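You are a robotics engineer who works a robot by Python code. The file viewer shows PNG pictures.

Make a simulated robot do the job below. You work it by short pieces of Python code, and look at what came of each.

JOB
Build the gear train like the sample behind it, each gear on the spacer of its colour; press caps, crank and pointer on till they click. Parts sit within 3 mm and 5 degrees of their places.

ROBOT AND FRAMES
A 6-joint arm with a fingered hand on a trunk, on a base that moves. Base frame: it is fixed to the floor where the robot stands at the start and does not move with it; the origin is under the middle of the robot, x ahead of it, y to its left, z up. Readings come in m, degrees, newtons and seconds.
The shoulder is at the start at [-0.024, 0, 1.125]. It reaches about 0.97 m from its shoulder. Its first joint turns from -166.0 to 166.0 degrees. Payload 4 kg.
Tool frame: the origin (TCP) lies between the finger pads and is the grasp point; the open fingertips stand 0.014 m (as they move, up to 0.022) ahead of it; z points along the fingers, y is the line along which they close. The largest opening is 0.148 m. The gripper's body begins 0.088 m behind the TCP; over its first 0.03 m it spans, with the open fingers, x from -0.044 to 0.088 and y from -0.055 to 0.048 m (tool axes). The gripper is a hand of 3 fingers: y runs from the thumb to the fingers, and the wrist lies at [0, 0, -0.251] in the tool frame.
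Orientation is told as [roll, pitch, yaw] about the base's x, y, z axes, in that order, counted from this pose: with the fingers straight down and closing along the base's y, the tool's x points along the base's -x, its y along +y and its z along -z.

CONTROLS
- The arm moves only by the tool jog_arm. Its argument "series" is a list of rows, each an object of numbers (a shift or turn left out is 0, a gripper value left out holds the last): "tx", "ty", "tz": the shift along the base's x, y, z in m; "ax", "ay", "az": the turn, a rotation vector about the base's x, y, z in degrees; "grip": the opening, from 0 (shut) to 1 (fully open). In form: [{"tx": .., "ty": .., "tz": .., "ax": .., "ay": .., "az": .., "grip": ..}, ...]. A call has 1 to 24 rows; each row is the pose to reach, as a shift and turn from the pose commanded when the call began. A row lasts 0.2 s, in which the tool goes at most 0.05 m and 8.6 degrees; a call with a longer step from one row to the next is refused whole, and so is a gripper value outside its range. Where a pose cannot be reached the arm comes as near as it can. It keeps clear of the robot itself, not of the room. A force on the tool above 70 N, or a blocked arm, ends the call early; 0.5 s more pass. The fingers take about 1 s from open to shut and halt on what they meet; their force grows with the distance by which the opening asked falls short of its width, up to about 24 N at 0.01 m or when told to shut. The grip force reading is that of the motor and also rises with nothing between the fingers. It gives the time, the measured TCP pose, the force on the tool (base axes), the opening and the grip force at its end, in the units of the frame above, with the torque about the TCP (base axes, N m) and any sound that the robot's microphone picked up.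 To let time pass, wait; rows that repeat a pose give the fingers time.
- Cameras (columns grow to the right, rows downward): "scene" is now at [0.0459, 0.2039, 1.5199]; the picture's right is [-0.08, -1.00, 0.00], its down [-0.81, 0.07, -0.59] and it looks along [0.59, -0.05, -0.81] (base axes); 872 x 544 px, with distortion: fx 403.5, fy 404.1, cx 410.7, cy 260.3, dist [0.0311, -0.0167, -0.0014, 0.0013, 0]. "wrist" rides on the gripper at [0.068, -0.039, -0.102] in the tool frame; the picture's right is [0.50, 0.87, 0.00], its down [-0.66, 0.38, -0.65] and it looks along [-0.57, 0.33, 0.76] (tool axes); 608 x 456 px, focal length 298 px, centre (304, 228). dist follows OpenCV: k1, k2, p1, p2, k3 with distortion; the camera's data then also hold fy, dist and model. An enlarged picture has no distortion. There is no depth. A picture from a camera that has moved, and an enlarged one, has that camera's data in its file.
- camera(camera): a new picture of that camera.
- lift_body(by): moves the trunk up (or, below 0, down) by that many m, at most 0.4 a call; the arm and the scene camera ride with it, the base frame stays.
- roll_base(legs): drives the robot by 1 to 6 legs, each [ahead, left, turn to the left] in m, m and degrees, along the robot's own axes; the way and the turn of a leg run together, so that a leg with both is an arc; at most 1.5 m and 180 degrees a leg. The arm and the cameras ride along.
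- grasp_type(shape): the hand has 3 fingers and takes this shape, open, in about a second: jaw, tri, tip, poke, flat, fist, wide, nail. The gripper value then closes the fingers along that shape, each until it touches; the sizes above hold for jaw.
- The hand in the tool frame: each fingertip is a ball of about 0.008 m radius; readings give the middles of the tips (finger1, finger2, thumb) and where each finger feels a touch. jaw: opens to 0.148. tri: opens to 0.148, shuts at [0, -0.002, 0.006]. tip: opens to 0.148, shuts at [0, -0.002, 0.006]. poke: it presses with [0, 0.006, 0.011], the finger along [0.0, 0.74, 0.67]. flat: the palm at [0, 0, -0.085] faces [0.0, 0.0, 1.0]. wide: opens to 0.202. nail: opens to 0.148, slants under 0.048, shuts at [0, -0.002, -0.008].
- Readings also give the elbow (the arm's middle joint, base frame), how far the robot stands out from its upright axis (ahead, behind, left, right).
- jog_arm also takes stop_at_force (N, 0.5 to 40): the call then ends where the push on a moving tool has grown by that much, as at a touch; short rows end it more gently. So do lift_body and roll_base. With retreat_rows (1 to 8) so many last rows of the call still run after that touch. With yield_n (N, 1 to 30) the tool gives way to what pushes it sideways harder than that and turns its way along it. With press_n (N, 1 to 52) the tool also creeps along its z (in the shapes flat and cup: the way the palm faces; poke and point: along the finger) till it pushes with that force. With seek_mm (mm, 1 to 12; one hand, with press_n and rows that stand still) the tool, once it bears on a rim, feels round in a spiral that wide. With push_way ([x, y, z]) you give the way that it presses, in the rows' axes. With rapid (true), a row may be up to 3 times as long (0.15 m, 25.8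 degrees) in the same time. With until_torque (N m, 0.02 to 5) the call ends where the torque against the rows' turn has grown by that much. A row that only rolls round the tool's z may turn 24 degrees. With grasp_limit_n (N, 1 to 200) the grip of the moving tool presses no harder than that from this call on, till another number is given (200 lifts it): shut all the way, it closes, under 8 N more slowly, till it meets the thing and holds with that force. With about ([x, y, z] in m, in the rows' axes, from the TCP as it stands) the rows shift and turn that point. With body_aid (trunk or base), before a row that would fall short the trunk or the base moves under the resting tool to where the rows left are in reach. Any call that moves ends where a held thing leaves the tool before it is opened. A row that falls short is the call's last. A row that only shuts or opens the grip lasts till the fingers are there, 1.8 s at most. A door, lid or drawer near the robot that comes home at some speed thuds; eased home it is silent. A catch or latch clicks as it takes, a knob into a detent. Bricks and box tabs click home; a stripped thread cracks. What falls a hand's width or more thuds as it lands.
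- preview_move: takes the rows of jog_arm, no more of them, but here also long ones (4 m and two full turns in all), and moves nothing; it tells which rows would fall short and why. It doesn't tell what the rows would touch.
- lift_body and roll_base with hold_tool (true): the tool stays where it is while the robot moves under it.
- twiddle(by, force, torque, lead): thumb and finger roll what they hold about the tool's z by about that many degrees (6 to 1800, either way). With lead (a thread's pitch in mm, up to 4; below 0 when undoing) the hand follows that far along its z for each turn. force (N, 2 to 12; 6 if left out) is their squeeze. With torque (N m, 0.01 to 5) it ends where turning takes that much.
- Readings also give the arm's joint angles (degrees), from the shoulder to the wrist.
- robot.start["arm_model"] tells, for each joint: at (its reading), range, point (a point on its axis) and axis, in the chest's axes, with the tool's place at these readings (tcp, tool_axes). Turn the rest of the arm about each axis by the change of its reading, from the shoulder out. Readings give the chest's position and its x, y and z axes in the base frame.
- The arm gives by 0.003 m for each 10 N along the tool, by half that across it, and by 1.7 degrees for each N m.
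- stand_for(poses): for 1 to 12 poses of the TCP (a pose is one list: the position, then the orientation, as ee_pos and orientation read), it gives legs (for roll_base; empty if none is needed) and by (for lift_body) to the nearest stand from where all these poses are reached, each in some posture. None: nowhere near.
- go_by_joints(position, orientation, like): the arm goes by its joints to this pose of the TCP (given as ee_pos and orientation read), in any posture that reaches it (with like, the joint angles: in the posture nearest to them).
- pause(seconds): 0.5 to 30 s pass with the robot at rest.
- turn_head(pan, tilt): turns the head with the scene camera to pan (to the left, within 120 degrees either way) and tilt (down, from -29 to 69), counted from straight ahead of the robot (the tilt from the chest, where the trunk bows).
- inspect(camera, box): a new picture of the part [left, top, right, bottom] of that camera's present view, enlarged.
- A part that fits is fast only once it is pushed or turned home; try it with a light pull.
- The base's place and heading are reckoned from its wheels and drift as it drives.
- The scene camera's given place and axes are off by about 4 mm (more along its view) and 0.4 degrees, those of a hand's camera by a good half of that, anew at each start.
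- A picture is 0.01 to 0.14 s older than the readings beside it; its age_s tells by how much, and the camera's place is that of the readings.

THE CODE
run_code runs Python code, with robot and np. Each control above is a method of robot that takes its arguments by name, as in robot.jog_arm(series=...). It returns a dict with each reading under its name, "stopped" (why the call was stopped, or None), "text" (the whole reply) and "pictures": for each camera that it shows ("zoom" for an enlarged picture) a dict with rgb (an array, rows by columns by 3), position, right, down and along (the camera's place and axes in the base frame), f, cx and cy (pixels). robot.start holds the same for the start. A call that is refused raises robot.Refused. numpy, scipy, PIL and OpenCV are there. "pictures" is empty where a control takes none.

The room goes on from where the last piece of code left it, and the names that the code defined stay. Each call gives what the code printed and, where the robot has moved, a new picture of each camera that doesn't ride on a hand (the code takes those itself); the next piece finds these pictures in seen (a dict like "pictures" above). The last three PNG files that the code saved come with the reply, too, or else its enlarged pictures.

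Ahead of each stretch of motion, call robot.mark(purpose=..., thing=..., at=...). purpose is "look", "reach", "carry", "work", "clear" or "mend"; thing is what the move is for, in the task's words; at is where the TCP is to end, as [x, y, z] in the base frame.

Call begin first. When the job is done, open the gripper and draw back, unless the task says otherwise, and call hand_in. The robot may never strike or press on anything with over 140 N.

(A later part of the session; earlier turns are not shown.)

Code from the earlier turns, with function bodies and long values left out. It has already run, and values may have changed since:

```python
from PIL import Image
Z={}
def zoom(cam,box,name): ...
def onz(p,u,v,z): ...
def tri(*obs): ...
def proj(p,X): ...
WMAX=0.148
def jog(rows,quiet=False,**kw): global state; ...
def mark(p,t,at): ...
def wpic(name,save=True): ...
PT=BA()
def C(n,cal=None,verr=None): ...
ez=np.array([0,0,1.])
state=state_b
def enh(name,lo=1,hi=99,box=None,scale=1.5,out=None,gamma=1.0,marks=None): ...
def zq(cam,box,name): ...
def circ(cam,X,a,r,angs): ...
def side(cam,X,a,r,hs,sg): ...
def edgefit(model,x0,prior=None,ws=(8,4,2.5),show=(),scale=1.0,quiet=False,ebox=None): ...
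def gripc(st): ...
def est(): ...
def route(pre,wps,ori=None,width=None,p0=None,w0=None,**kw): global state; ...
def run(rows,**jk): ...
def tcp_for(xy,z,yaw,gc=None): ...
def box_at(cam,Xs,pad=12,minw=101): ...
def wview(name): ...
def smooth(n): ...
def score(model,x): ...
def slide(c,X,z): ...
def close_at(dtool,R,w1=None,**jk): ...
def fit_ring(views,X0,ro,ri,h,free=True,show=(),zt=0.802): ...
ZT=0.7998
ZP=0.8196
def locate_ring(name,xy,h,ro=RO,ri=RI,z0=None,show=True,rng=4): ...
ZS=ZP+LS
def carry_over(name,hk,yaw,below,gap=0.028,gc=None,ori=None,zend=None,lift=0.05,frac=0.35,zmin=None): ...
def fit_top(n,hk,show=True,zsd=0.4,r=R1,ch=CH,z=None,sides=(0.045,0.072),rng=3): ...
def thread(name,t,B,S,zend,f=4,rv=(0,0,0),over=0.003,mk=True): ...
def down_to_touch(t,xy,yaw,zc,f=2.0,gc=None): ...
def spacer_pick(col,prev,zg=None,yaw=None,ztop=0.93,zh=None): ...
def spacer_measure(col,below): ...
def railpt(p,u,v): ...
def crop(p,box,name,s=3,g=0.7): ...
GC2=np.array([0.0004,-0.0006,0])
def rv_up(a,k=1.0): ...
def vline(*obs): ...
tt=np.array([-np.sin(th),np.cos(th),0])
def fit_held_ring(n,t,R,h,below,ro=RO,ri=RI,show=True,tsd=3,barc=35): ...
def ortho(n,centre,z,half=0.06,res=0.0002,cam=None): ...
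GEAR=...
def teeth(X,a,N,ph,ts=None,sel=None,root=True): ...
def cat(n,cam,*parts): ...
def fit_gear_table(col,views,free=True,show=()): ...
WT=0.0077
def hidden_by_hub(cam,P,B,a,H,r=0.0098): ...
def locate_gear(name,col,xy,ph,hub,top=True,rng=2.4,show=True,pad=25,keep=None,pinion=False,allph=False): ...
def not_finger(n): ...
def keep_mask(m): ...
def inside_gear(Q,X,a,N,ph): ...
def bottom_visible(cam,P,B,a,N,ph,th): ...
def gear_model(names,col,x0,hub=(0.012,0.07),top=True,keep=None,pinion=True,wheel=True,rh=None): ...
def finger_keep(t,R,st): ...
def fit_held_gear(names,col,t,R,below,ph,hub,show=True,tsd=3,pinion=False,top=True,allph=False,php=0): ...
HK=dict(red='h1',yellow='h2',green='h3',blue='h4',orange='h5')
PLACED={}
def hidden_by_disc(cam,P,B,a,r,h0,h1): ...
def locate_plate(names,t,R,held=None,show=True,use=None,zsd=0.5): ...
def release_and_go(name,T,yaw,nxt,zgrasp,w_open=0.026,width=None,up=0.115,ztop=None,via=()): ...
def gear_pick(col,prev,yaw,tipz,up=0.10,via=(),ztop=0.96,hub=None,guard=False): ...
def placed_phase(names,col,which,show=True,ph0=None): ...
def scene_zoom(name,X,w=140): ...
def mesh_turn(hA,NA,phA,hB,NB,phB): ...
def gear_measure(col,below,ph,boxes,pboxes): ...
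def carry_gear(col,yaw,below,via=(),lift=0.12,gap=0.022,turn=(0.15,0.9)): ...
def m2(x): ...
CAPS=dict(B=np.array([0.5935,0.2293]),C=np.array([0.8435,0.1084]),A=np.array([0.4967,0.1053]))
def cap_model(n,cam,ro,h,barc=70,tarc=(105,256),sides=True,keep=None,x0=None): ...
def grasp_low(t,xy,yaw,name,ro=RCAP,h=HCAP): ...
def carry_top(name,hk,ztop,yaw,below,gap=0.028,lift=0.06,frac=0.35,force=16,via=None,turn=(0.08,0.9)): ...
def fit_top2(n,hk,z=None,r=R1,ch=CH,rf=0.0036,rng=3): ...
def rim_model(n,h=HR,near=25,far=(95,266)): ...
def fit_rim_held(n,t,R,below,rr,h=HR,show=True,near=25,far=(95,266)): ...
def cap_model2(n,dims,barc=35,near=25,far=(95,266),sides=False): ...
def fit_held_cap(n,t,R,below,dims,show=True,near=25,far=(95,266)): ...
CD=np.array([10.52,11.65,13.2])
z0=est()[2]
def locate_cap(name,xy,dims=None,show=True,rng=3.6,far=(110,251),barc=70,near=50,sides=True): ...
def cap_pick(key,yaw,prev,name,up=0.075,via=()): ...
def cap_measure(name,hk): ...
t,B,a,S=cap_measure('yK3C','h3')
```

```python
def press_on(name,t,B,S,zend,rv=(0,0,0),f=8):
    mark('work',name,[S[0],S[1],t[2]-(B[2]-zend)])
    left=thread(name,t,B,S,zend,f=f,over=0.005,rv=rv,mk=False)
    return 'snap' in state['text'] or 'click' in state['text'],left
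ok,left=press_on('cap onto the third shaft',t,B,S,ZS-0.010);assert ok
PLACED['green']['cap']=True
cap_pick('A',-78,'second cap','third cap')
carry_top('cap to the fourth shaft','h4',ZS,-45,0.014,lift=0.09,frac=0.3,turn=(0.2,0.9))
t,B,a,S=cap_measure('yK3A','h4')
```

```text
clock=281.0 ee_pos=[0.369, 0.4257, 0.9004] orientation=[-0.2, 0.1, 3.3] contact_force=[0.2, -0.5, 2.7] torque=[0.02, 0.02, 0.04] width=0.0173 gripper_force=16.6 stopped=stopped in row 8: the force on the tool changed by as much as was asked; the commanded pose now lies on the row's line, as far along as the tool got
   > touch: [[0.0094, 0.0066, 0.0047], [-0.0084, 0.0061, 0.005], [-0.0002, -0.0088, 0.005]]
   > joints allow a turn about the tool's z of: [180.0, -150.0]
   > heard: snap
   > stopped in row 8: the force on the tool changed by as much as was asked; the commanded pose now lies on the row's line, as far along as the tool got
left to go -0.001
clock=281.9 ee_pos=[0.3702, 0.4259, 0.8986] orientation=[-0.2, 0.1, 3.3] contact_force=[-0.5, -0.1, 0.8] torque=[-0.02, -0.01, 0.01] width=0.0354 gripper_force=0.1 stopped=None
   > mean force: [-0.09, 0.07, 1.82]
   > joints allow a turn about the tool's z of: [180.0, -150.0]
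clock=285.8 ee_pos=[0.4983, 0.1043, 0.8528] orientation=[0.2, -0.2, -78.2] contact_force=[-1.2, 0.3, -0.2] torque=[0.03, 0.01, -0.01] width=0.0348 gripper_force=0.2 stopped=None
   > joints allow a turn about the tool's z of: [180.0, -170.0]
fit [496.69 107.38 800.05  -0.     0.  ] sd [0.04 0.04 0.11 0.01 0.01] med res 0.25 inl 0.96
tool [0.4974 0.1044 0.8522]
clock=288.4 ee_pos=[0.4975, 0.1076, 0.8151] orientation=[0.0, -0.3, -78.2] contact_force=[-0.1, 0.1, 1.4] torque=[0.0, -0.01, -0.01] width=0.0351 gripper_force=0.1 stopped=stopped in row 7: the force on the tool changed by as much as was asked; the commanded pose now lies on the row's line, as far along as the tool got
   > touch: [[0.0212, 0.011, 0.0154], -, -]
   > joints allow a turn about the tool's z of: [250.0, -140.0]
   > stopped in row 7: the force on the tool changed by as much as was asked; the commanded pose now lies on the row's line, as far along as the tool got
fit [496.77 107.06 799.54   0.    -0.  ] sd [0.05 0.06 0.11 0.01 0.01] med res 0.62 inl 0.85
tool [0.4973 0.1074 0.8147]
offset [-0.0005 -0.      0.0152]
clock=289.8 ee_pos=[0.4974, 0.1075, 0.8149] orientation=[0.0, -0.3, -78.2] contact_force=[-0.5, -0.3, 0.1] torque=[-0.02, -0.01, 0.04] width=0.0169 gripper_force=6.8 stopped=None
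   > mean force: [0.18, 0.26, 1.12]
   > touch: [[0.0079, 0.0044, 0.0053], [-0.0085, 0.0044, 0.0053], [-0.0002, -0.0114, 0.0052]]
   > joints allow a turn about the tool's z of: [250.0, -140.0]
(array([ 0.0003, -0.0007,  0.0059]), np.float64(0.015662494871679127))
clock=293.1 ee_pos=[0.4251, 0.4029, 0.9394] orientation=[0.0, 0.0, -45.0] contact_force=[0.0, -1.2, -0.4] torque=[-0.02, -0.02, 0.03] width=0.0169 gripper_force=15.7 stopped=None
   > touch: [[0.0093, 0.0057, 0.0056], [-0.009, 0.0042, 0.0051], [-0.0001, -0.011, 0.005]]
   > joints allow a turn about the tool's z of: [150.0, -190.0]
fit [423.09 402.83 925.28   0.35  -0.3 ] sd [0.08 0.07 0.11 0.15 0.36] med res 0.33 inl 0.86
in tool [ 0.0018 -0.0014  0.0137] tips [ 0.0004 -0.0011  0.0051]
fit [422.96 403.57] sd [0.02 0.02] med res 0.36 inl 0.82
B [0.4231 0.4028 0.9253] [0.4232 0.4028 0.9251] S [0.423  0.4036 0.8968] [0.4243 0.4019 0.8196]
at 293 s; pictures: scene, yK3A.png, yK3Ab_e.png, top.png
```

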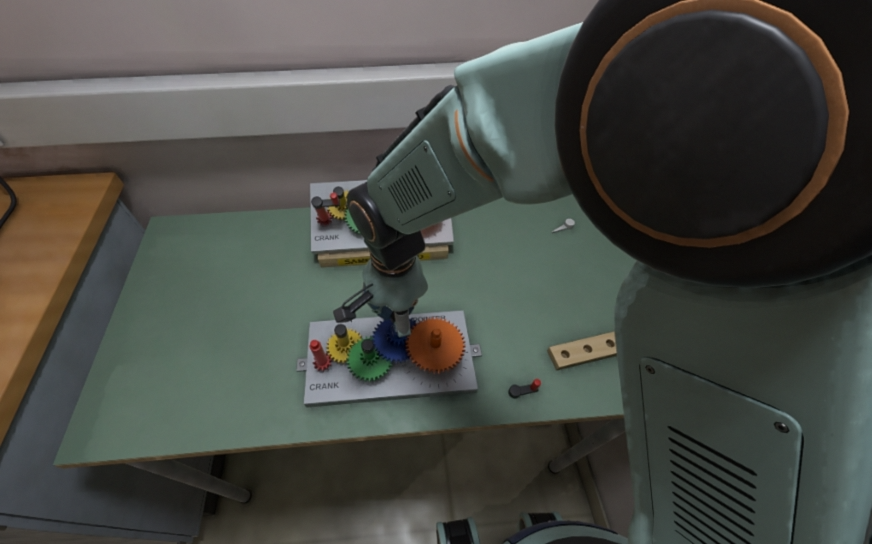

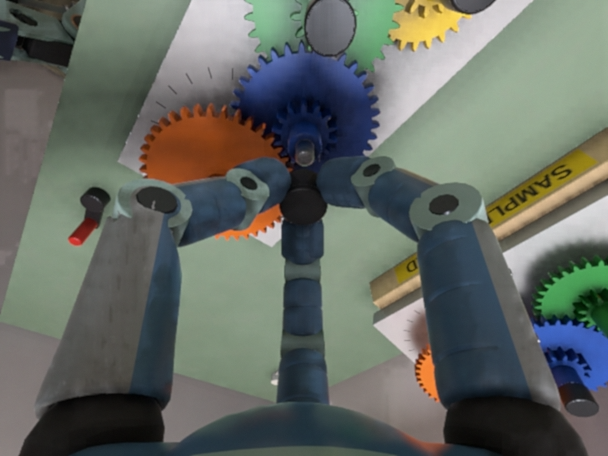

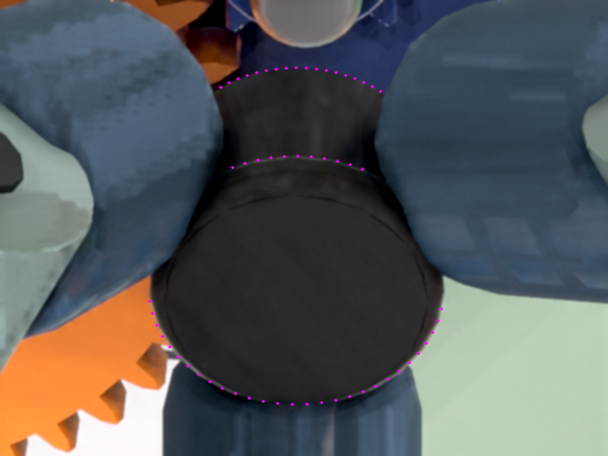

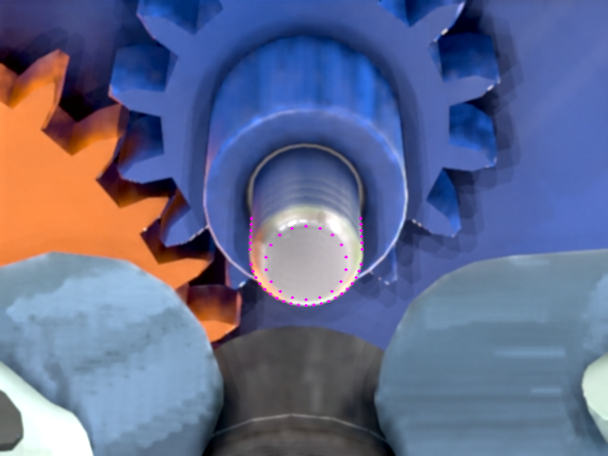

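```python
ok,left=press_on('cap onto the fourth shaft',t,B,S,ZS-0.010);assert ok
PLACED['blue']['cap']=True
xy=PT['crank'][:2];yaw=-18;T=tcp_for(xy,ZT+0.054,yaw,GC2)
release_and_go('third cap',T,yaw,'crank',ZT+0.016,w_open=0.035,up=0.075,ztop=0.945)
c,t,R=wview('yN1');Image.fromarray(Z['yN1']['rgb']).save('yN1.png')
zq('wrist',box_at(c,[np.r_[xy,ZT],np.r_[xy,ZT+0.014],PT['knob']],pad=26),'yN1a');enh('yN1a',scale=1,gamma=0.7)
scene_zoom('tN',np.r_[xy,ZT]);
```

```text
clock=295.9 ee_pos=[0.4255, 0.4038, 0.9001] orientation=[0.1, 0.1, -45.0] contact_force=[-0.6, 0.3, 3.0] torque=[0.02, -0.02, -0.01] width=0.0169 gripper_force=16.3 stopped=stopped in row 8: the force on the tool changed by as much as was asked; the commanded pose now lies on the row's line, as far along as the tool got
   > touch: [[0.009, 0.004, 0.0051], [-0.0087, 0.0038, 0.0052], [-0.0003, -0.0093, 0.0054]]
   > joints allow a turn about the tool's z of: [150.0, -190.0]
   > heard: snap
   > stopped in row 8: the force on the tool changed by as much as was asked; the commanded pose now lies on the row's line, as far along as the tool got
left to go -0.0008
clock=296.9 ee_pos=[0.4252, 0.4036, 0.8989] orientation=[0.1, 0.1, -45.0] contact_force=[0.3, 0.8, -0.2] torque=[-0.03, -0.02, -0.01] width=0.0365 gripper_force=0.1 stopped=None
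   > mean force: [-0.35, -0.08, 1.73]
   > joints allow a turn about the tool's z of: [150.0, -190.0]
clock=299.6 ee_pos=[0.4582, 0.1831, 0.854] orientation=[0.0, 0.2, -18.2] contact_force=[-0.4, 0.5, -0.2] torque=[0.03, 0.0, -0.01] width=0.0367 gripper_force=0.0 stopped=None
   > joints allow a turn about the tool's z of: [210.0, -140.0]
at 300 s; pictures: scene, yN1.png, yN1a_e.png
```

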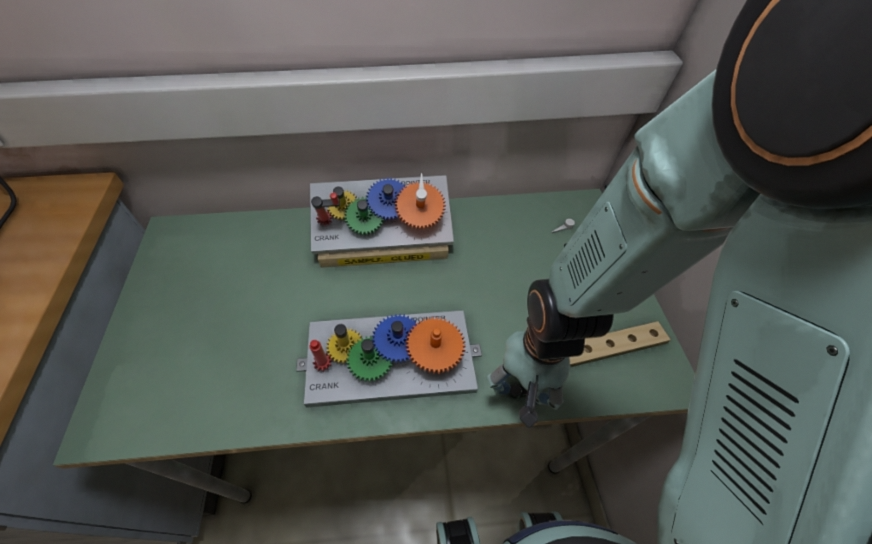

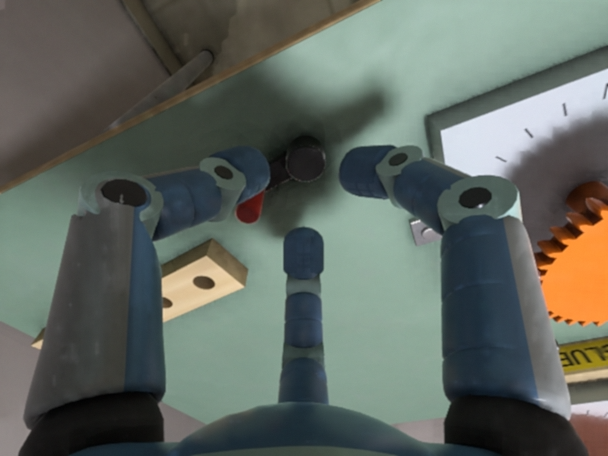

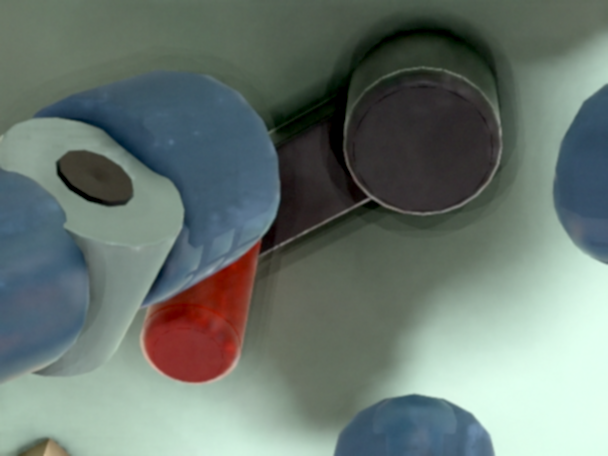

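```python
m=cap_model2('yN1a',None,barc=60,near=50,sides=False,far=(110,251));x0=np.r_[xy*1000,ZT*1000,0,0,10.5,11.6,13]
x=max([x0+[dx,dy,0,0,0,dr,0,0] for dx in np.arange(-3,3.1,.4) for dy in np.arange(-3,3.1,.4) for dr in(0,.5,1)],key=lambda x:score(m,x))
x=edgefit(m,x,prior=lambda x:np.r_[(x[2]-ZT*1000)/0.001,x[3:5]/0.001],ws=(7,5,3),show=['yN1a']);XN=x[:3]/1000;ND=x[5:8].copy()
cam=C('yN1a');K=onz(cam,191,346,0.8341);print('knob',K,np.degrees(np.arctan2(*(K-XN)[[1,0]])),np.linalg.norm((K-XN)[:2]))
u=(K-XN)*[1,1,0];u/=np.linalg.norm(u);w=np.cross(ez,u)
for z in(0,0.004,0.005,0.006): print(z,[(round((onz(cam,*p,ZT+z)-XN)@w*1000,1)) for p in((262,253),(365,202),(281,147),(330,121),(272,131),(333,99))])
```

```text
fit [458.55 184.37 799.8    0.    -0.    10.38  12.67  14.18] sd [0.13 0.04 0.   0.   0.   0.11 0.1  0.42] med res 0.29 inl 0.9
knob [0.482  0.1587 0.8341] -47.661634897221354 0.03476204259811162
0 [np.float64(10.0), np.float64(10.3), np.float64(-3.7), np.float64(-3.6), np.float64(-6.5), np.float64(-6.3)]
0.004 [np.float64(8.0), np.float64(8.3), np.float64(-5.4), np.float64(-5.3), np.float64(-8.1), np.float64(-7.9)]
0.005 [np.float64(7.5), np.float64(7.8), np.float64(-5.8), np.float64(-5.7), np.float64(-8.5), np.float64(-8.3)]
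0.006 [np.float64(7.0), np.float64(7.3), np.float64(-6.2), np.float64(-6.1), np.float64(-8.9), np.float64(-8.7)]
at 300 s; pictures: yN1a_e.png
```

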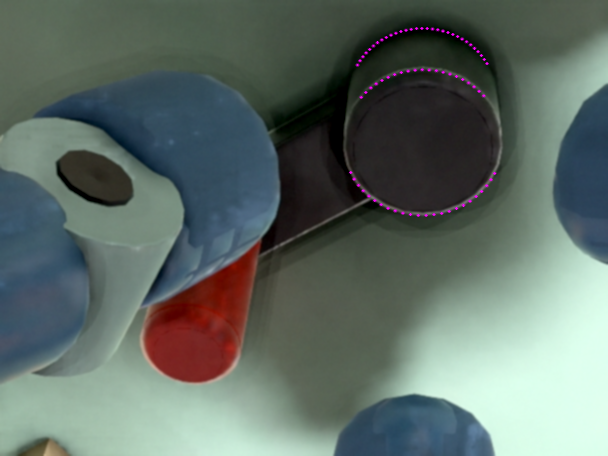

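```python
m=cap_model2('yN1a',CD,barc=50,near=50,far=(110,251));x0=np.r_[XN*1000,0,0]
x=max([x0+[dx,dy,0,0,0] for dx in np.arange(-2,2.1,.2) for dy in np.arange(-2,2.1,.2)],key=lambda x:score(m,x))
x=edgefit(m,x,prior=lambda x:np.r_[(x[2]-ZT*1000)/0.3,x[3:5]/0.001],ws=(4,3));XN=x[:3]/1000
r=down_to_touch(t,XN[:2],yaw,ZT+0.0152);assert est()[2]<ZT+0.018
X,t,R=locate_cap('yN2',XN[:2],sides=False,barc=45);off=R.T@(X-t)-GC2;print('offset',off);assert np.linalg.norm(off[:2])<0.0025
r=close_at([0,0],R,grasp_limit_n=7);assert 0.013<gripc(r)[1]<0.020 and r['gripper_force']>3
ZSTUB=ZP+0.010+0.082
carry_top('crank to the red gear','h1',ZSTUB,yaw-6.8,0.014,lift=0.10,frac=0.25)
c,t,R=wview('yN3');Image.fromarray(Z['yN3']['rgb']).save('yN3.png');zq('wrist',[254,158,355,234],'yN3b');zq('wrist',[254,115,355,191],'yN3a')
B,a=fit_held_cap('yN3b',t,R,0.014,CD,far=(95,215));S=fit_top2('yN3a','h1',z=ZSTUB,r=0.0065,ch=0.0015,rf=0.005);print(B,S)
```

```text
fit [459.82 184.57 798.48  -0.     0.  ] sd [0.13 0.04 0.25 0.   0.  ] med res 0.4 inl 0.82
clock=302.5 ee_pos=[0.461, 0.1859, 0.8149] orientation=[0.0, 0.2, -18.3] contact_force=[-0.8, 0.3, -0.1] torque=[0.0, 0.04, -0.03] width=0.0319 gripper_force=4.6 stopped=stopped in row 7: the force on the tool changed by as much as was asked; the commanded pose now lies on the row's line, as far along as the tool got
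   > joints allow a turn about the tool's z of: [230.0, -160.0]
   > stopped in row 7: the force on the tool changed by as much as was asked; the commanded pose now lies on the row's line, as far along as the tool got
fit [459.27 185.01 800.44  -0.    -0.  ] sd [0.05 0.02 0.08 0.01 0.01] med res 0.28 inl 0.99
tool [0.4614 0.186  0.8142]
offset [ 0.0013 -0.001   0.0138]
clock=303.6 ee_pos=[0.461, 0.1858, 0.8154] orientation=[0.1, 0.2, -18.3] contact_force=[-0.2, -0.6, 1.8] torque=[-0.02, -0.04, 0.02] width=0.0169 gripper_force=7.1 stopped=None
   > mean force: [0.24, -0.14, 1.8]
   > touch: [[0.008, 0.0052, 0.0069], [-0.0087, 0.0052, 0.0074], [0.0003, -0.0105, 0.0076]]
   > joints allow a turn about the tool's z of: [230.0, -160.0]
(array([-0.0001,  0.0002,  0.0066]), np.float64(0.015967372968948318))
clock=307.0 ee_pos=[0.3242, 0.4999, 0.9552] orientation=[-0.2, 0.0, -24.3] contact_force=[-1.2, 0.9, -0.5] torque=[0.01, -0.04, 0.02] width=0.0178 gripper_force=16.2 stopped=None
   > touch: [[0.009, 0.0042, 0.0054], [-0.0088, 0.0063, 0.0051], [-0.0009, -0.0104, 0.0057]]
   > joints allow a turn about the tool's z of: [150.0, -190.0]
fit [322.89 499.81 940.69   1.16  -0.55] sd [0.09 0.07 0.14 0.13 0.39] med res 0.33 inl 1.0
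in tool [ 0.0015 -0.0007  0.0134] tips [-0.0001 -0.0005  0.0051]
fit [324.02 499.05] sd [0.03 0.02] med res 0.85 inl 0.63
[0.3229 0.4998 0.9407] [0.324  0.499  0.9116]
at 307 s; pictures: scene, yN3.png, yN3b_e.png, top.png
```

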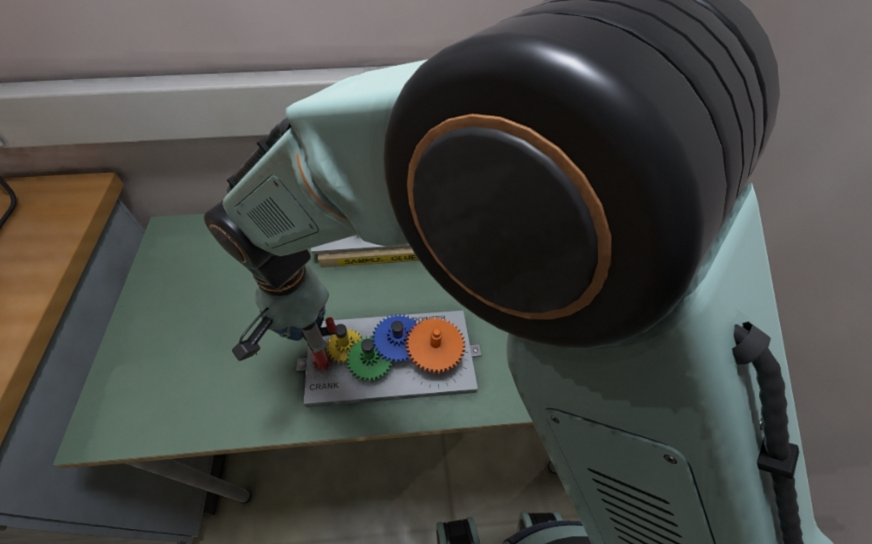

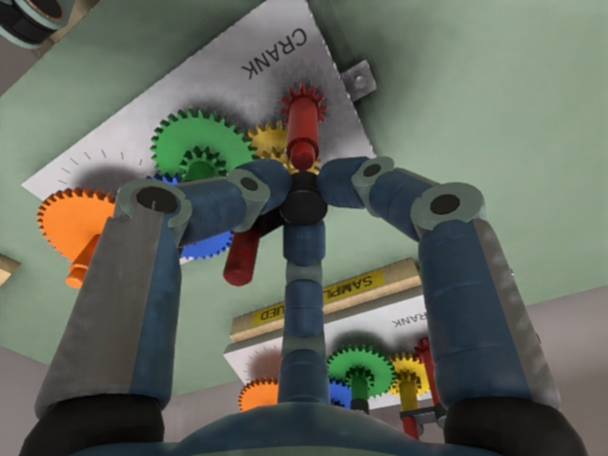

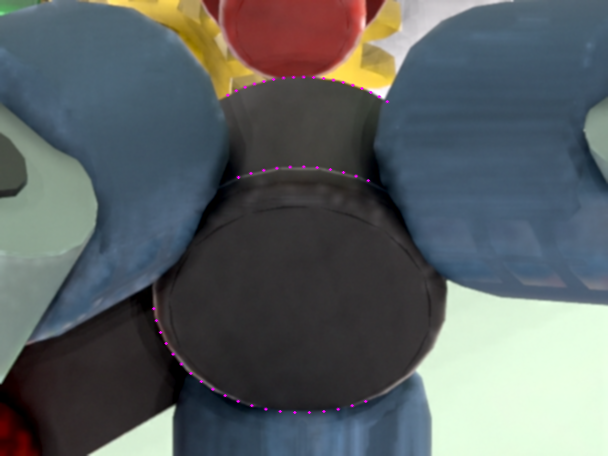

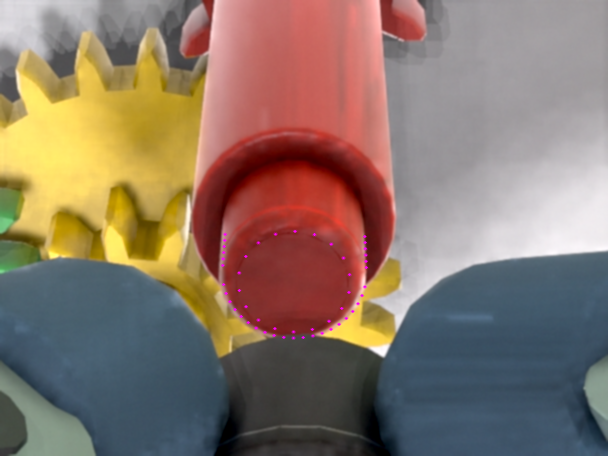

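```python
def fit_stub(n,hk,zh):
    cam=C(n)
    def m(x):
        X=np.r_[x[:2]/1000,zh];hs,rs,rh=x[2:5]/1000
        return cat(n,cam,circ(cam,X+ez*hs,ez,rs,np.r_[100:160:8,204:261:8]),*[side(cam,X,ez,rs,np.linspace(0.005,0.008,4),s) for s in(1,-1)],
            circ(cam,X,ez,rh,np.r_[-70:71:10,95:121:6,240:266:6]),*[side(cam,X,ez,rh,-np.linspace(0.002,0.025,10),s) for s in(1,-1)])
    x0=np.r_[PT[hk][:2]*1000,9.5,6.6,9.55];x=max([x0+[dx,dy,0,0,0] for dx in np.arange(-3,3.1,.2) for dy in np.arange(-3,3.1,.2)],key=lambda x:score(m,x))
    x=edgefit(m,x,prior=lambda x:(x[2:]-x0[2:])/[1.5,0.3,0.3],ws=(6,4,2.5),show=[n]);return np.r_[x[:2]/1000,zh+x[2]/1000+0.001]
S=fit_stub('yN3a','h1',ZP+0.082);print(S)
zq('wrist',[200,220,300,295],'yN3c');K=onz(C('yN3'),237,275,B[2]+0.0343);print('arm direction',np.degrees(np.arctan2(*(K-B)[[1,0]]))%360,np.linalg.norm((K-B)[:2]))
```

```text
fit [323.56 498.82   8.79   6.6    9.62] sd [0.04 0.01 0.13 0.02 0.02] med res 0.37 inl 0.85
[0.3236 0.4988 0.9114]
arm direction 310.2868283429714 0.03380280234030381
at 307 s; pictures: yN3a_e.png
```

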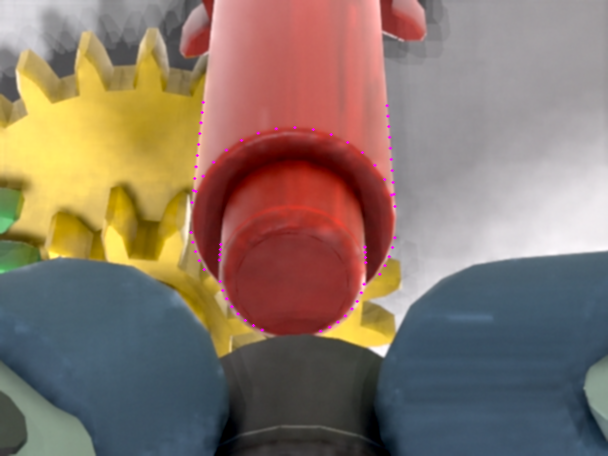

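```python
cam=C('yN3b');p1,p2=onz(cam,172,406,B[2]+0.006),onz(cam,88,454,B[2]+0.006);ang=np.degrees(np.arctan2(*(p2-p1)[[1,0]]))%360;print('arm edge',ang)
K=onz(C('yN3'),237,275,B[2]+0.0343)-a*0.0343;ang2=np.degrees(np.arctan2(*(K-B)[[1,0]]))%360;print(ang2)
trim=float(np.clip(305.5-(ang+ang2)/2,-5,5));print(trim)
B2=slide(c,B,(B[2]+t[2]-0.014)/2)
ok,left=press_on('crank onto the red gear',t,B2,S,ZSTUB-0.010,rv=rv_up(a,0.5)+[0,0,trim]);print(ok)
wpic('yN4')
```

```text
arm edge 311.89080383103834
309.7430217440176
-5.0
clock=309.7 ee_pos=[0.324, 0.497, 0.9187] orientation=[0.0, -0.7, -29.5] contact_force=[0.8, -0.1, 3.5] torque=[0.01, -0.03, 0.02] width=0.0179 gripper_force=16.2 stopped=stopped in row 8: the force on the tool changed by as much as was asked; the commanded pose now lies on the row's line, as far along as the tool got
   > touch: [[0.0086, 0.0058, 0.005], [-0.0098, 0.0049, 0.0048], [-0.0004, -0.0096, 0.005]]
   > joints allow a turn about the tool's z of: [140.0, -190.0]
   > heard: snap
   > stopped in row 8: the force on the tool changed by as much as was asked; the commanded pose now lies on the row's line, as far along as the tool got
left to go 0.0021
True
at 310 s; pictures: scene, yN4.png
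```

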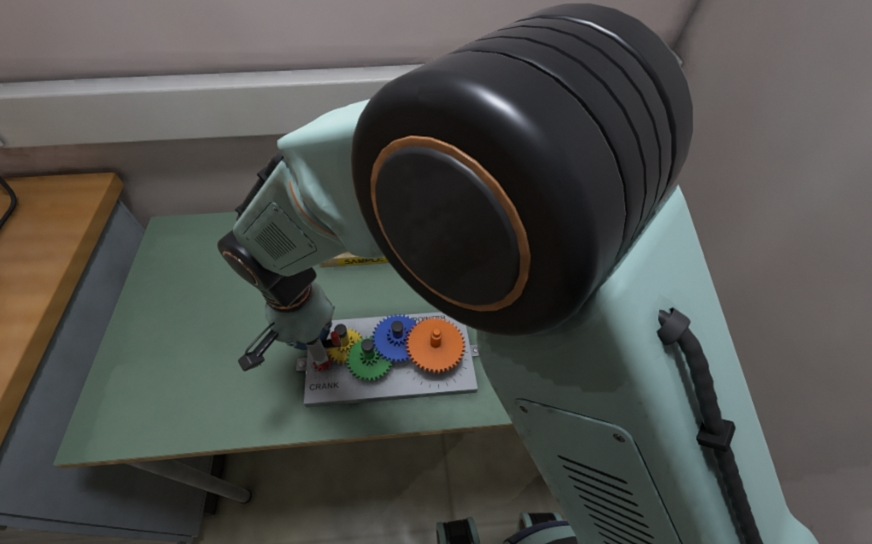

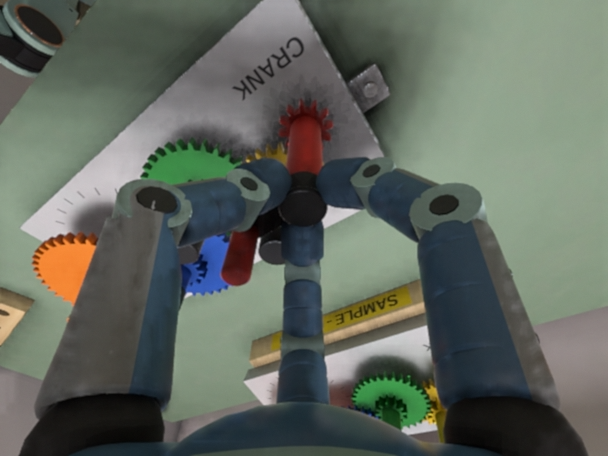

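```python
PLACED['red']['cap']=True
Xt,e=tri((C('tF'),649,46),(C('xE'),184,390));ax_=PT['S_ptr']-tri((C('tF'),643,212),(C('xE'),211,291))[0];ax_/=np.linalg.norm(ax_)
d=Xt-PT['S_ptr'];d-=ax_*(d@ax_);print('sample needle: along t',d@tt,'length',np.linalg.norm(d),e)
xy=PT['ptr'][:2];yaw=56.5;T=tcp_for(xy,ZT+0.052,yaw,GC2)
release_and_go('crank',T,yaw,'pointer',ZT+0.016,w_open=0.034,up=0.085,ztop=0.93,via=[[0.58,0.345,0.985]])
c,t,R=wview('yP1');Image.fromarray(Z['yP1']['rgb']).save('yP1.png')
X,t,R=locate_cap('yP1',xy,rng=4.5)
scene_zoom('tAll2',PT['h3']+[0.02,-0.01,0.05],w=180);enh('tAll2',scale=1,gamma=0.8)
```

```text
sample needle: along t -0.004934852753094837 length 0.04668530823363035 [0.0001860633077831713, 0.00018606330778299615]
clock=310.7 ee_pos=[0.3241, 0.4979, 0.9156] orientation=[-0.1, -0.7, -29.5] contact_force=[-0.4, -0.5, -0.7] torque=[0.02, 0.03, 0.01] width=0.0355 gripper_force=0.1 stopped=None
   > mean force: [0.11, 0.26, 1.55]
   > joints allow a turn about the tool's z of: [140.0, -190.0]
clock=315.5 ee_pos=[0.8895, 0.224, 0.8534] orientation=[0.3, 0.2, 56.6] contact_force=[0.2, -0.3, -0.7] torque=[0.01, -0.02, -0.02] width=0.0344 gripper_force=0.0 stopped=None
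   > joints allow a turn about the tool's z of: [300.0, -40.0]
fit [890.93 224.93 800.13   0.    -0.  ] sd [0.02 0.07 0.13 0.01 0.01] med res 0.44 inl 0.83
tool [0.889  0.2255 0.8526]
at 315 s; pictures: scene, yP1.png, yP1a_e.png, tAll2_e.png
```

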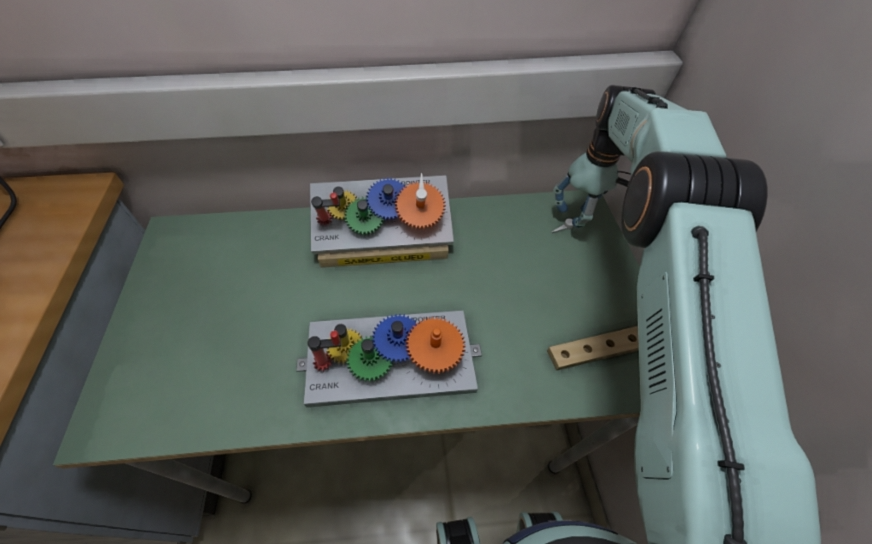

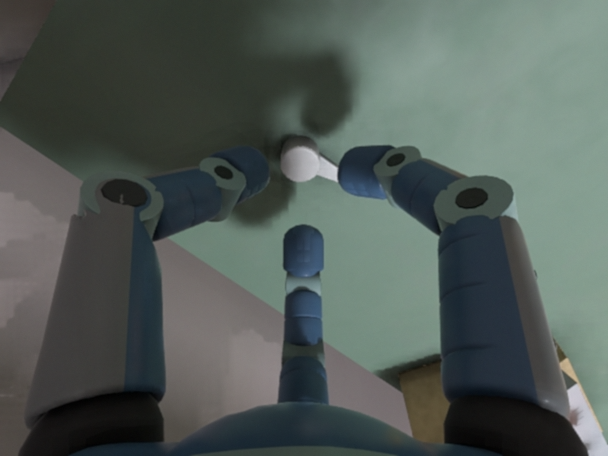

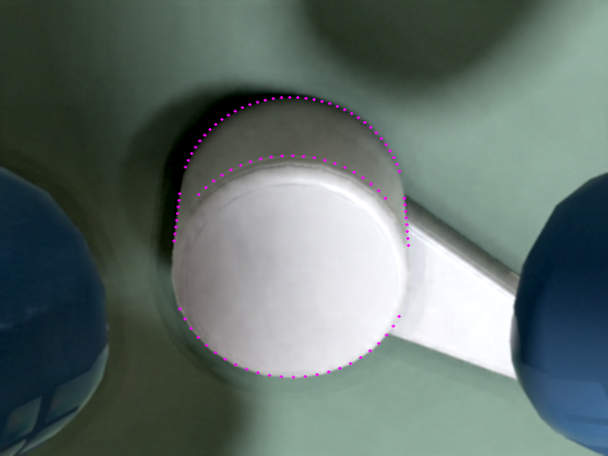

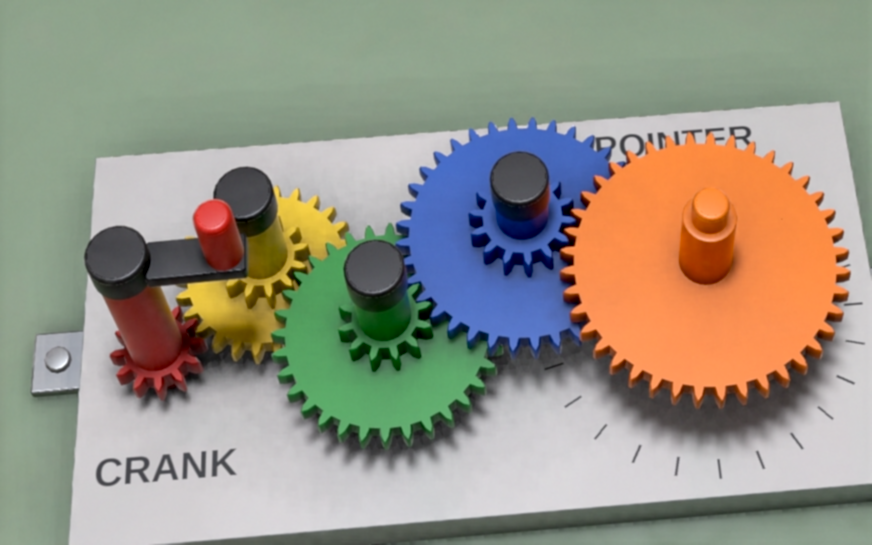

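```python
X,t,R=locate_cap('yP1',xy,rng=4.5,near=0,show=False)
r=down_to_touch(t,X[:2],yaw,ZT+0.0152);assert est()[2]<ZT+0.018
X,t,R=locate_cap('yP2',X[:2],near=0,sides=False,barc=50,show=False);off=R.T@(X-t)-GC2;print('offset',off);assert np.linalg.norm(off[:2])<0.0025
r=close_at([0,0],R,grasp_limit_n=7);assert 0.013<gripc(r)[1]<0.020 and r['gripper_force']>3
ZSO=ZP+0.040+0.052
carry_top('pointer to the orange gear','h5',ZSO,-60.5,0.014,gap=0.031,lift=0.07,frac=0.35,turn=(0.08,0.98))
c,t,R=wview('yP3');Image.fromarray(Z['yP3']['rgb']).save('yP3.png');zq('wrist',[254,158,355,234],'yP3b');zq('wrist',[254,115,355,191],'yP3a')
B,a=fit_held_cap('yP3b',t,R,0.014,CD,near=0);S=fit_stub('yP3a','h5',ZP+0.082);print(B,S)
```

```text
fit [890.98 224.57 800.18   0.    -0.  ] sd [0.02 0.07 0.13 0.01 0.01] med res 0.34 inl 0.89
tool [0.8891 0.2252 0.8526]
clock=318.1 ee_pos=[0.8905, 0.2248, 0.8155] orientation=[0.1, 0.0, 56.6] contact_force=[1.0, 0.0, 0.0] torque=[-0.02, -0.01, -0.01] width=0.0341 gripper_force=0.1 stopped=stopped in row 7: the force on the tool changed by as much as was asked; the commanded pose now lies on the row's line, as far along as the tool got
   > touch: [-, [-0.0213, 0.0113, 0.0146], -]
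   > joints allow a turn about the tool's z of: [300.0, -40.0]
   > stopped in row 7: the force on the tool changed by as much as was asked; the commanded pose now lies on the row's line, as far along as the tool got
fit [890.21 224.95 800.25   0.    -0.  ] sd [0.03 0.07 0.1  0.01 0.01] med res 0.31 inl 0.85
tool [0.8904 0.2258 0.8149]
offset [0.0005 0.0002 0.0147]
clock=319.2 ee_pos=[0.8905, 0.2247, 0.8153] orientation=[0.2, 0.0, 56.6] contact_force=[-0.3, 0.4, 1.3] torque=[-0.02, -0.03, 0.0] width=0.0168 gripper_force=7.6 stopped=None
   > mean force: [-0.14, -0.08, 0.64]
   > touch: [[0.0079, 0.0063, 0.0061], [-0.0086, 0.0052, 0.0051], [-0.0001, -0.0097, 0.006]]
   > joints allow a turn about the tool's z of: [300.0, -40.0]
(array([-0.0002, -0.0004,  0.0065]), np.float64(0.01595937284000451))
clock=323.9 ee_pos=[0.4438, 0.335, 0.9573] orientation=[-0.3, 0.2, -60.6] contact_force=[-0.6, -0.5, -0.5] torque=[0.03, 0.04, 0.02] width=0.0168 gripper_force=16.5 stopped=None
   > touch: [[0.0082, 0.0048, 0.0045], [-0.0107, 0.0048, 0.0049], [0.0015, -0.0099, 0.0053]]
   > joints allow a turn about the tool's z of: [140.0, -200.0]
fit [442.73 336.54 942.99  -0.29   0.13] sd [0.1  0.08 0.1  0.82 0.59] med res 0.32 inl 1.0
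in tool [ 0.0017 -0.0004  0.0135] tips [-0.0003  0.0004  0.0053]
fit [443.32 338.15   9.02   6.63   9.66] sd [0.05 0.03 0.14 0.02 0.02] med res 0.36 inl 0.82
[0.4427 0.3365 0.943 ] [0.4433 0.3382 0.9116]
at 324 s; pictures: scene, yP3.png, yP3b_e.png, yP3a_e.png
```

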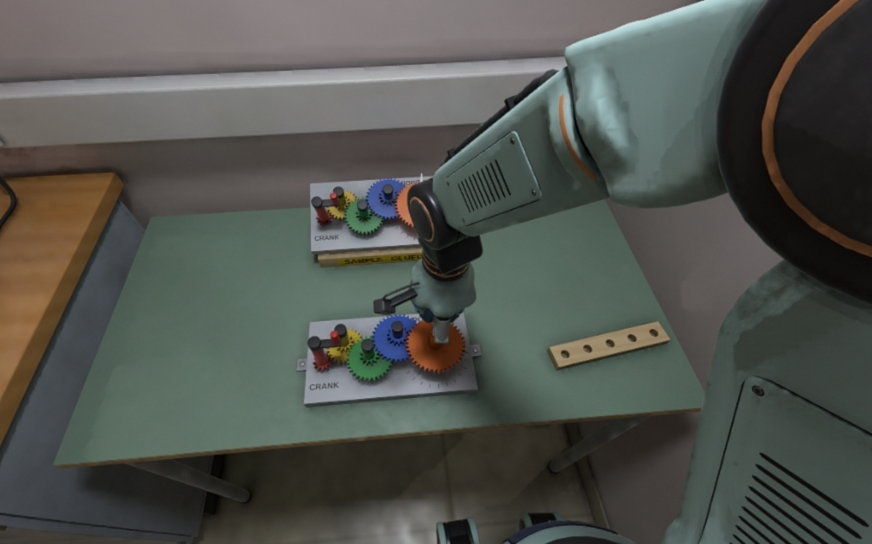

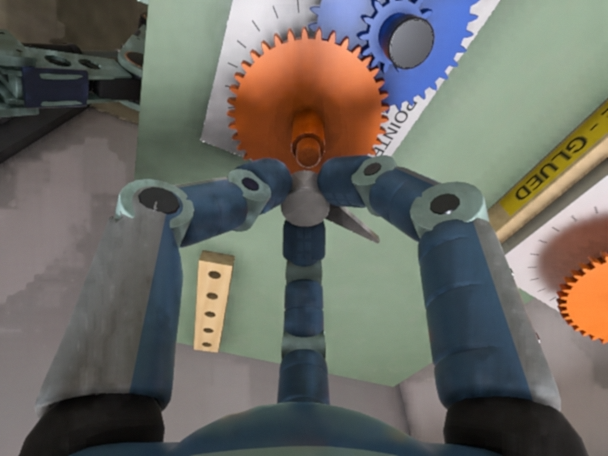

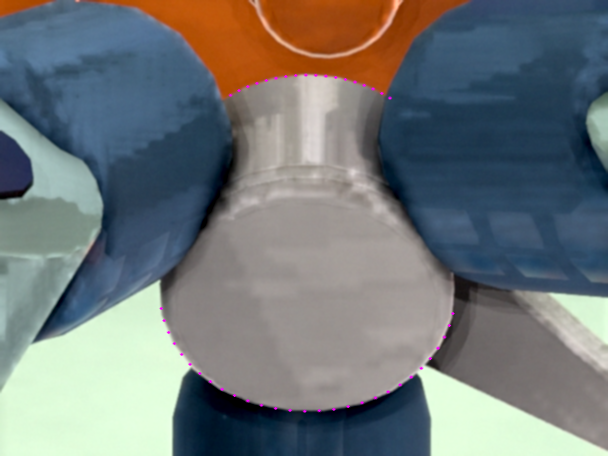

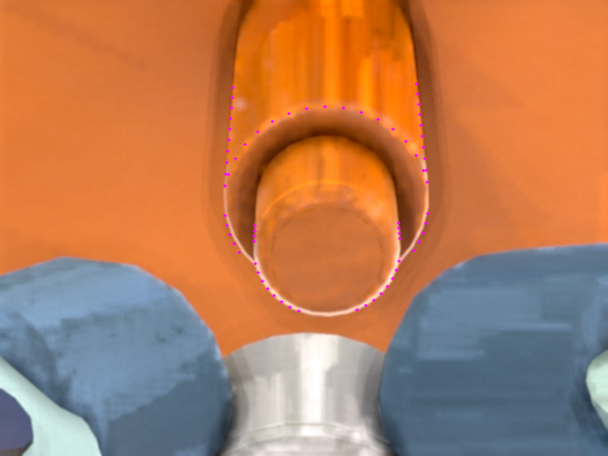

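```python
K=onz(c,379,241,B[2]+0.004);ang=np.degrees(np.arctan2(*(K-B)[[1,0]]));print('needle',ang,np.linalg.norm((K-B)[:2]))
trim=float(np.clip(31-ang,-6,6));B2=slide(c,B,(B[2]+t[2]-0.014)/2)
ok,left=press_on('pointer onto the orange gear',t,B2,S,ZSO-0.009,rv=[0,0,trim]);print(ok)
wpic('yP4')
```

```text
needle 23.02238654926066 0.047255652441965015
clock=326.8 ee_pos=[0.4436, 0.3364, 0.9181] orientation=[-0.3, 0.0, -54.6] contact_force=[-0.9, -0.1, 3.8] torque=[-0.02, -0.01, 0.0] width=0.0168 gripper_force=15.8 stopped=stopped in row 8: the force on the tool changed by as much as was asked; the commanded pose now lies on the row's line, as far along as the tool got
   > touch: [[0.0089, 0.0058, 0.0052], [-0.0087, 0.0046, 0.0047], [0.0016, -0.0094, 0.0054]]
   > joints allow a turn about the tool's z of: [140.0, -200.0]
   > heard: snap
   > stopped in row 8: the force on the tool changed by as much as was asked; the commanded pose now lies on the row's line, as far along as the tool got
left to go 0.0011
True
at 327 s; pictures: scene, yP4.png
```

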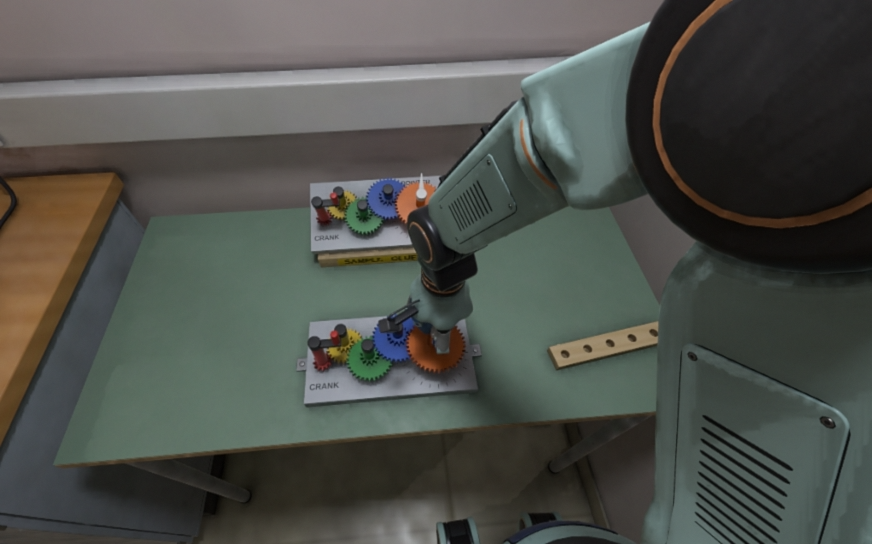

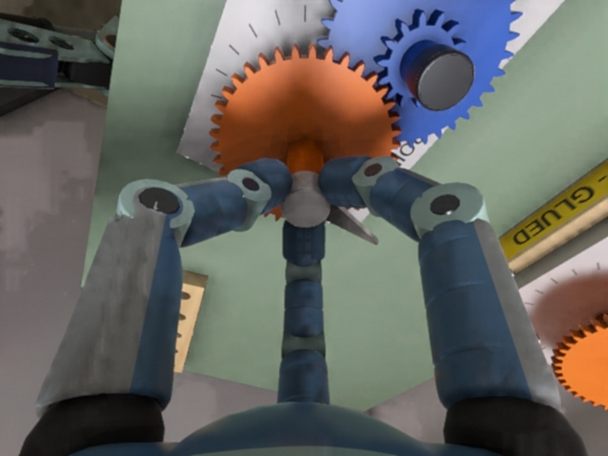

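```python
p=est();T=np.array([0.585,0.16,1.04]);mark('clear','pointer',T)
run([dict(grip=0.035/WMAX)])
p=est();rows=route([dict(tz=0.01),dict(tz=0.03),dict(tz=0.055)],[p+[0,0,0.105],T],-30,0.08,rad=0.035,v=0.04,p0=p,gr=(0.2,0.9),turn=(0.2,0.95));run(rows)
scene_zoom('tFin',PT['h3']+[0.022,-0.008,0.06],w=180);enh('tFin',scale=1,gamma=0.8)
zq('scene',[298,165,468,271],'tFinS');enh('tFinS',scale=1,gamma=0.8)
cam=C('tFin');mk=[]
for col,hk in HK.items():
    g=GEAR[col];Bg=PT[hk]+ez*g['sp'];ph_=placed_phase(['tFin'],col,'N',show=False)
    top=(ZS-0.010+0.013) if g['n'] else ZP+0.084+0.013
    m=lambda x:cat('tFin',cam,circ(cam,np.r_[PT[hk][:2]+x[:2]/1000,x[2]/1000],ez,0.0105,np.r_[100:261:8]))
    x=edgefit(m,[0.4,0.7,top*1000],prior=lambda x:(x[:2]-[0.4,0.7])/0.2,ws=(8,5,3),quiet=True);print(col,'top z',round(x[2],1),'expected',round(top*1000,1));mk.append((proj(cam,m(x)[0][2]),(255,0,255)))
    mk.append((proj(cam,teeth(Bg+ez*WT+[0.0004,0.0007,0],ez,g['N'],ph_)[0]),(0,255,255)))
enh('tFin',scale=1.5,gamma=0.8,marks=mk,out='check')
```

```text
clock=327.8 ee_pos=[0.4437, 0.3374, 0.9152] orientation=[-0.3, 0.0, -54.6] contact_force=[0.6, 0.4, -0.6] torque=[-0.01, -0.01, 0.0] width=0.0358 gripper_force=0.0 stopped=None
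   > mean force: [0.12, 0.12, 2.03]
   > joints allow a turn about the tool's z of: [140.0, -200.0]
clock=330.5 ee_pos=[0.5861, 0.1606, 1.0424] orientation=[0.4, -0.1, -29.9] contact_force=[-0.1, -0.4, 0.2] torque=[0.04, -0.01, 0.05] width=0.0799 gripper_force=0.0 stopped=None
   > joints allow a turn about the tool's z of: [210.0, -130.0]
fit [ 0.37  1.01 10.84] sd [0.08 0.07 0.22] med res 0.79 inl 0.84
red top z 915.7 expected 916.6
fit [0.64 0.75 1.84] sd [0.05 0.03 0.06] med res 0.46 inl 0.76
yellow top z 898.5 expected 899.8
fit [ 0.67  0.46 10.38] sd [0.03 0.03 0.04] med res 0.34 inl 0.88
green top z 899.9 expected 899.8
fit [0.19 0.85 7.2 ] sd [0.03 0.03 0.03] med res 0.38 inl 0.87
blue top z 898.3 expected 899.8
fit [1.52 0.4  7.94] sd [0.02 0.02 0.02] med res 0.26 inl 0.94
orange top z 918.7 expected 916.6
at 331 s; pictures: scene, tFin_e.png, tFinS_e.png, check.png
```

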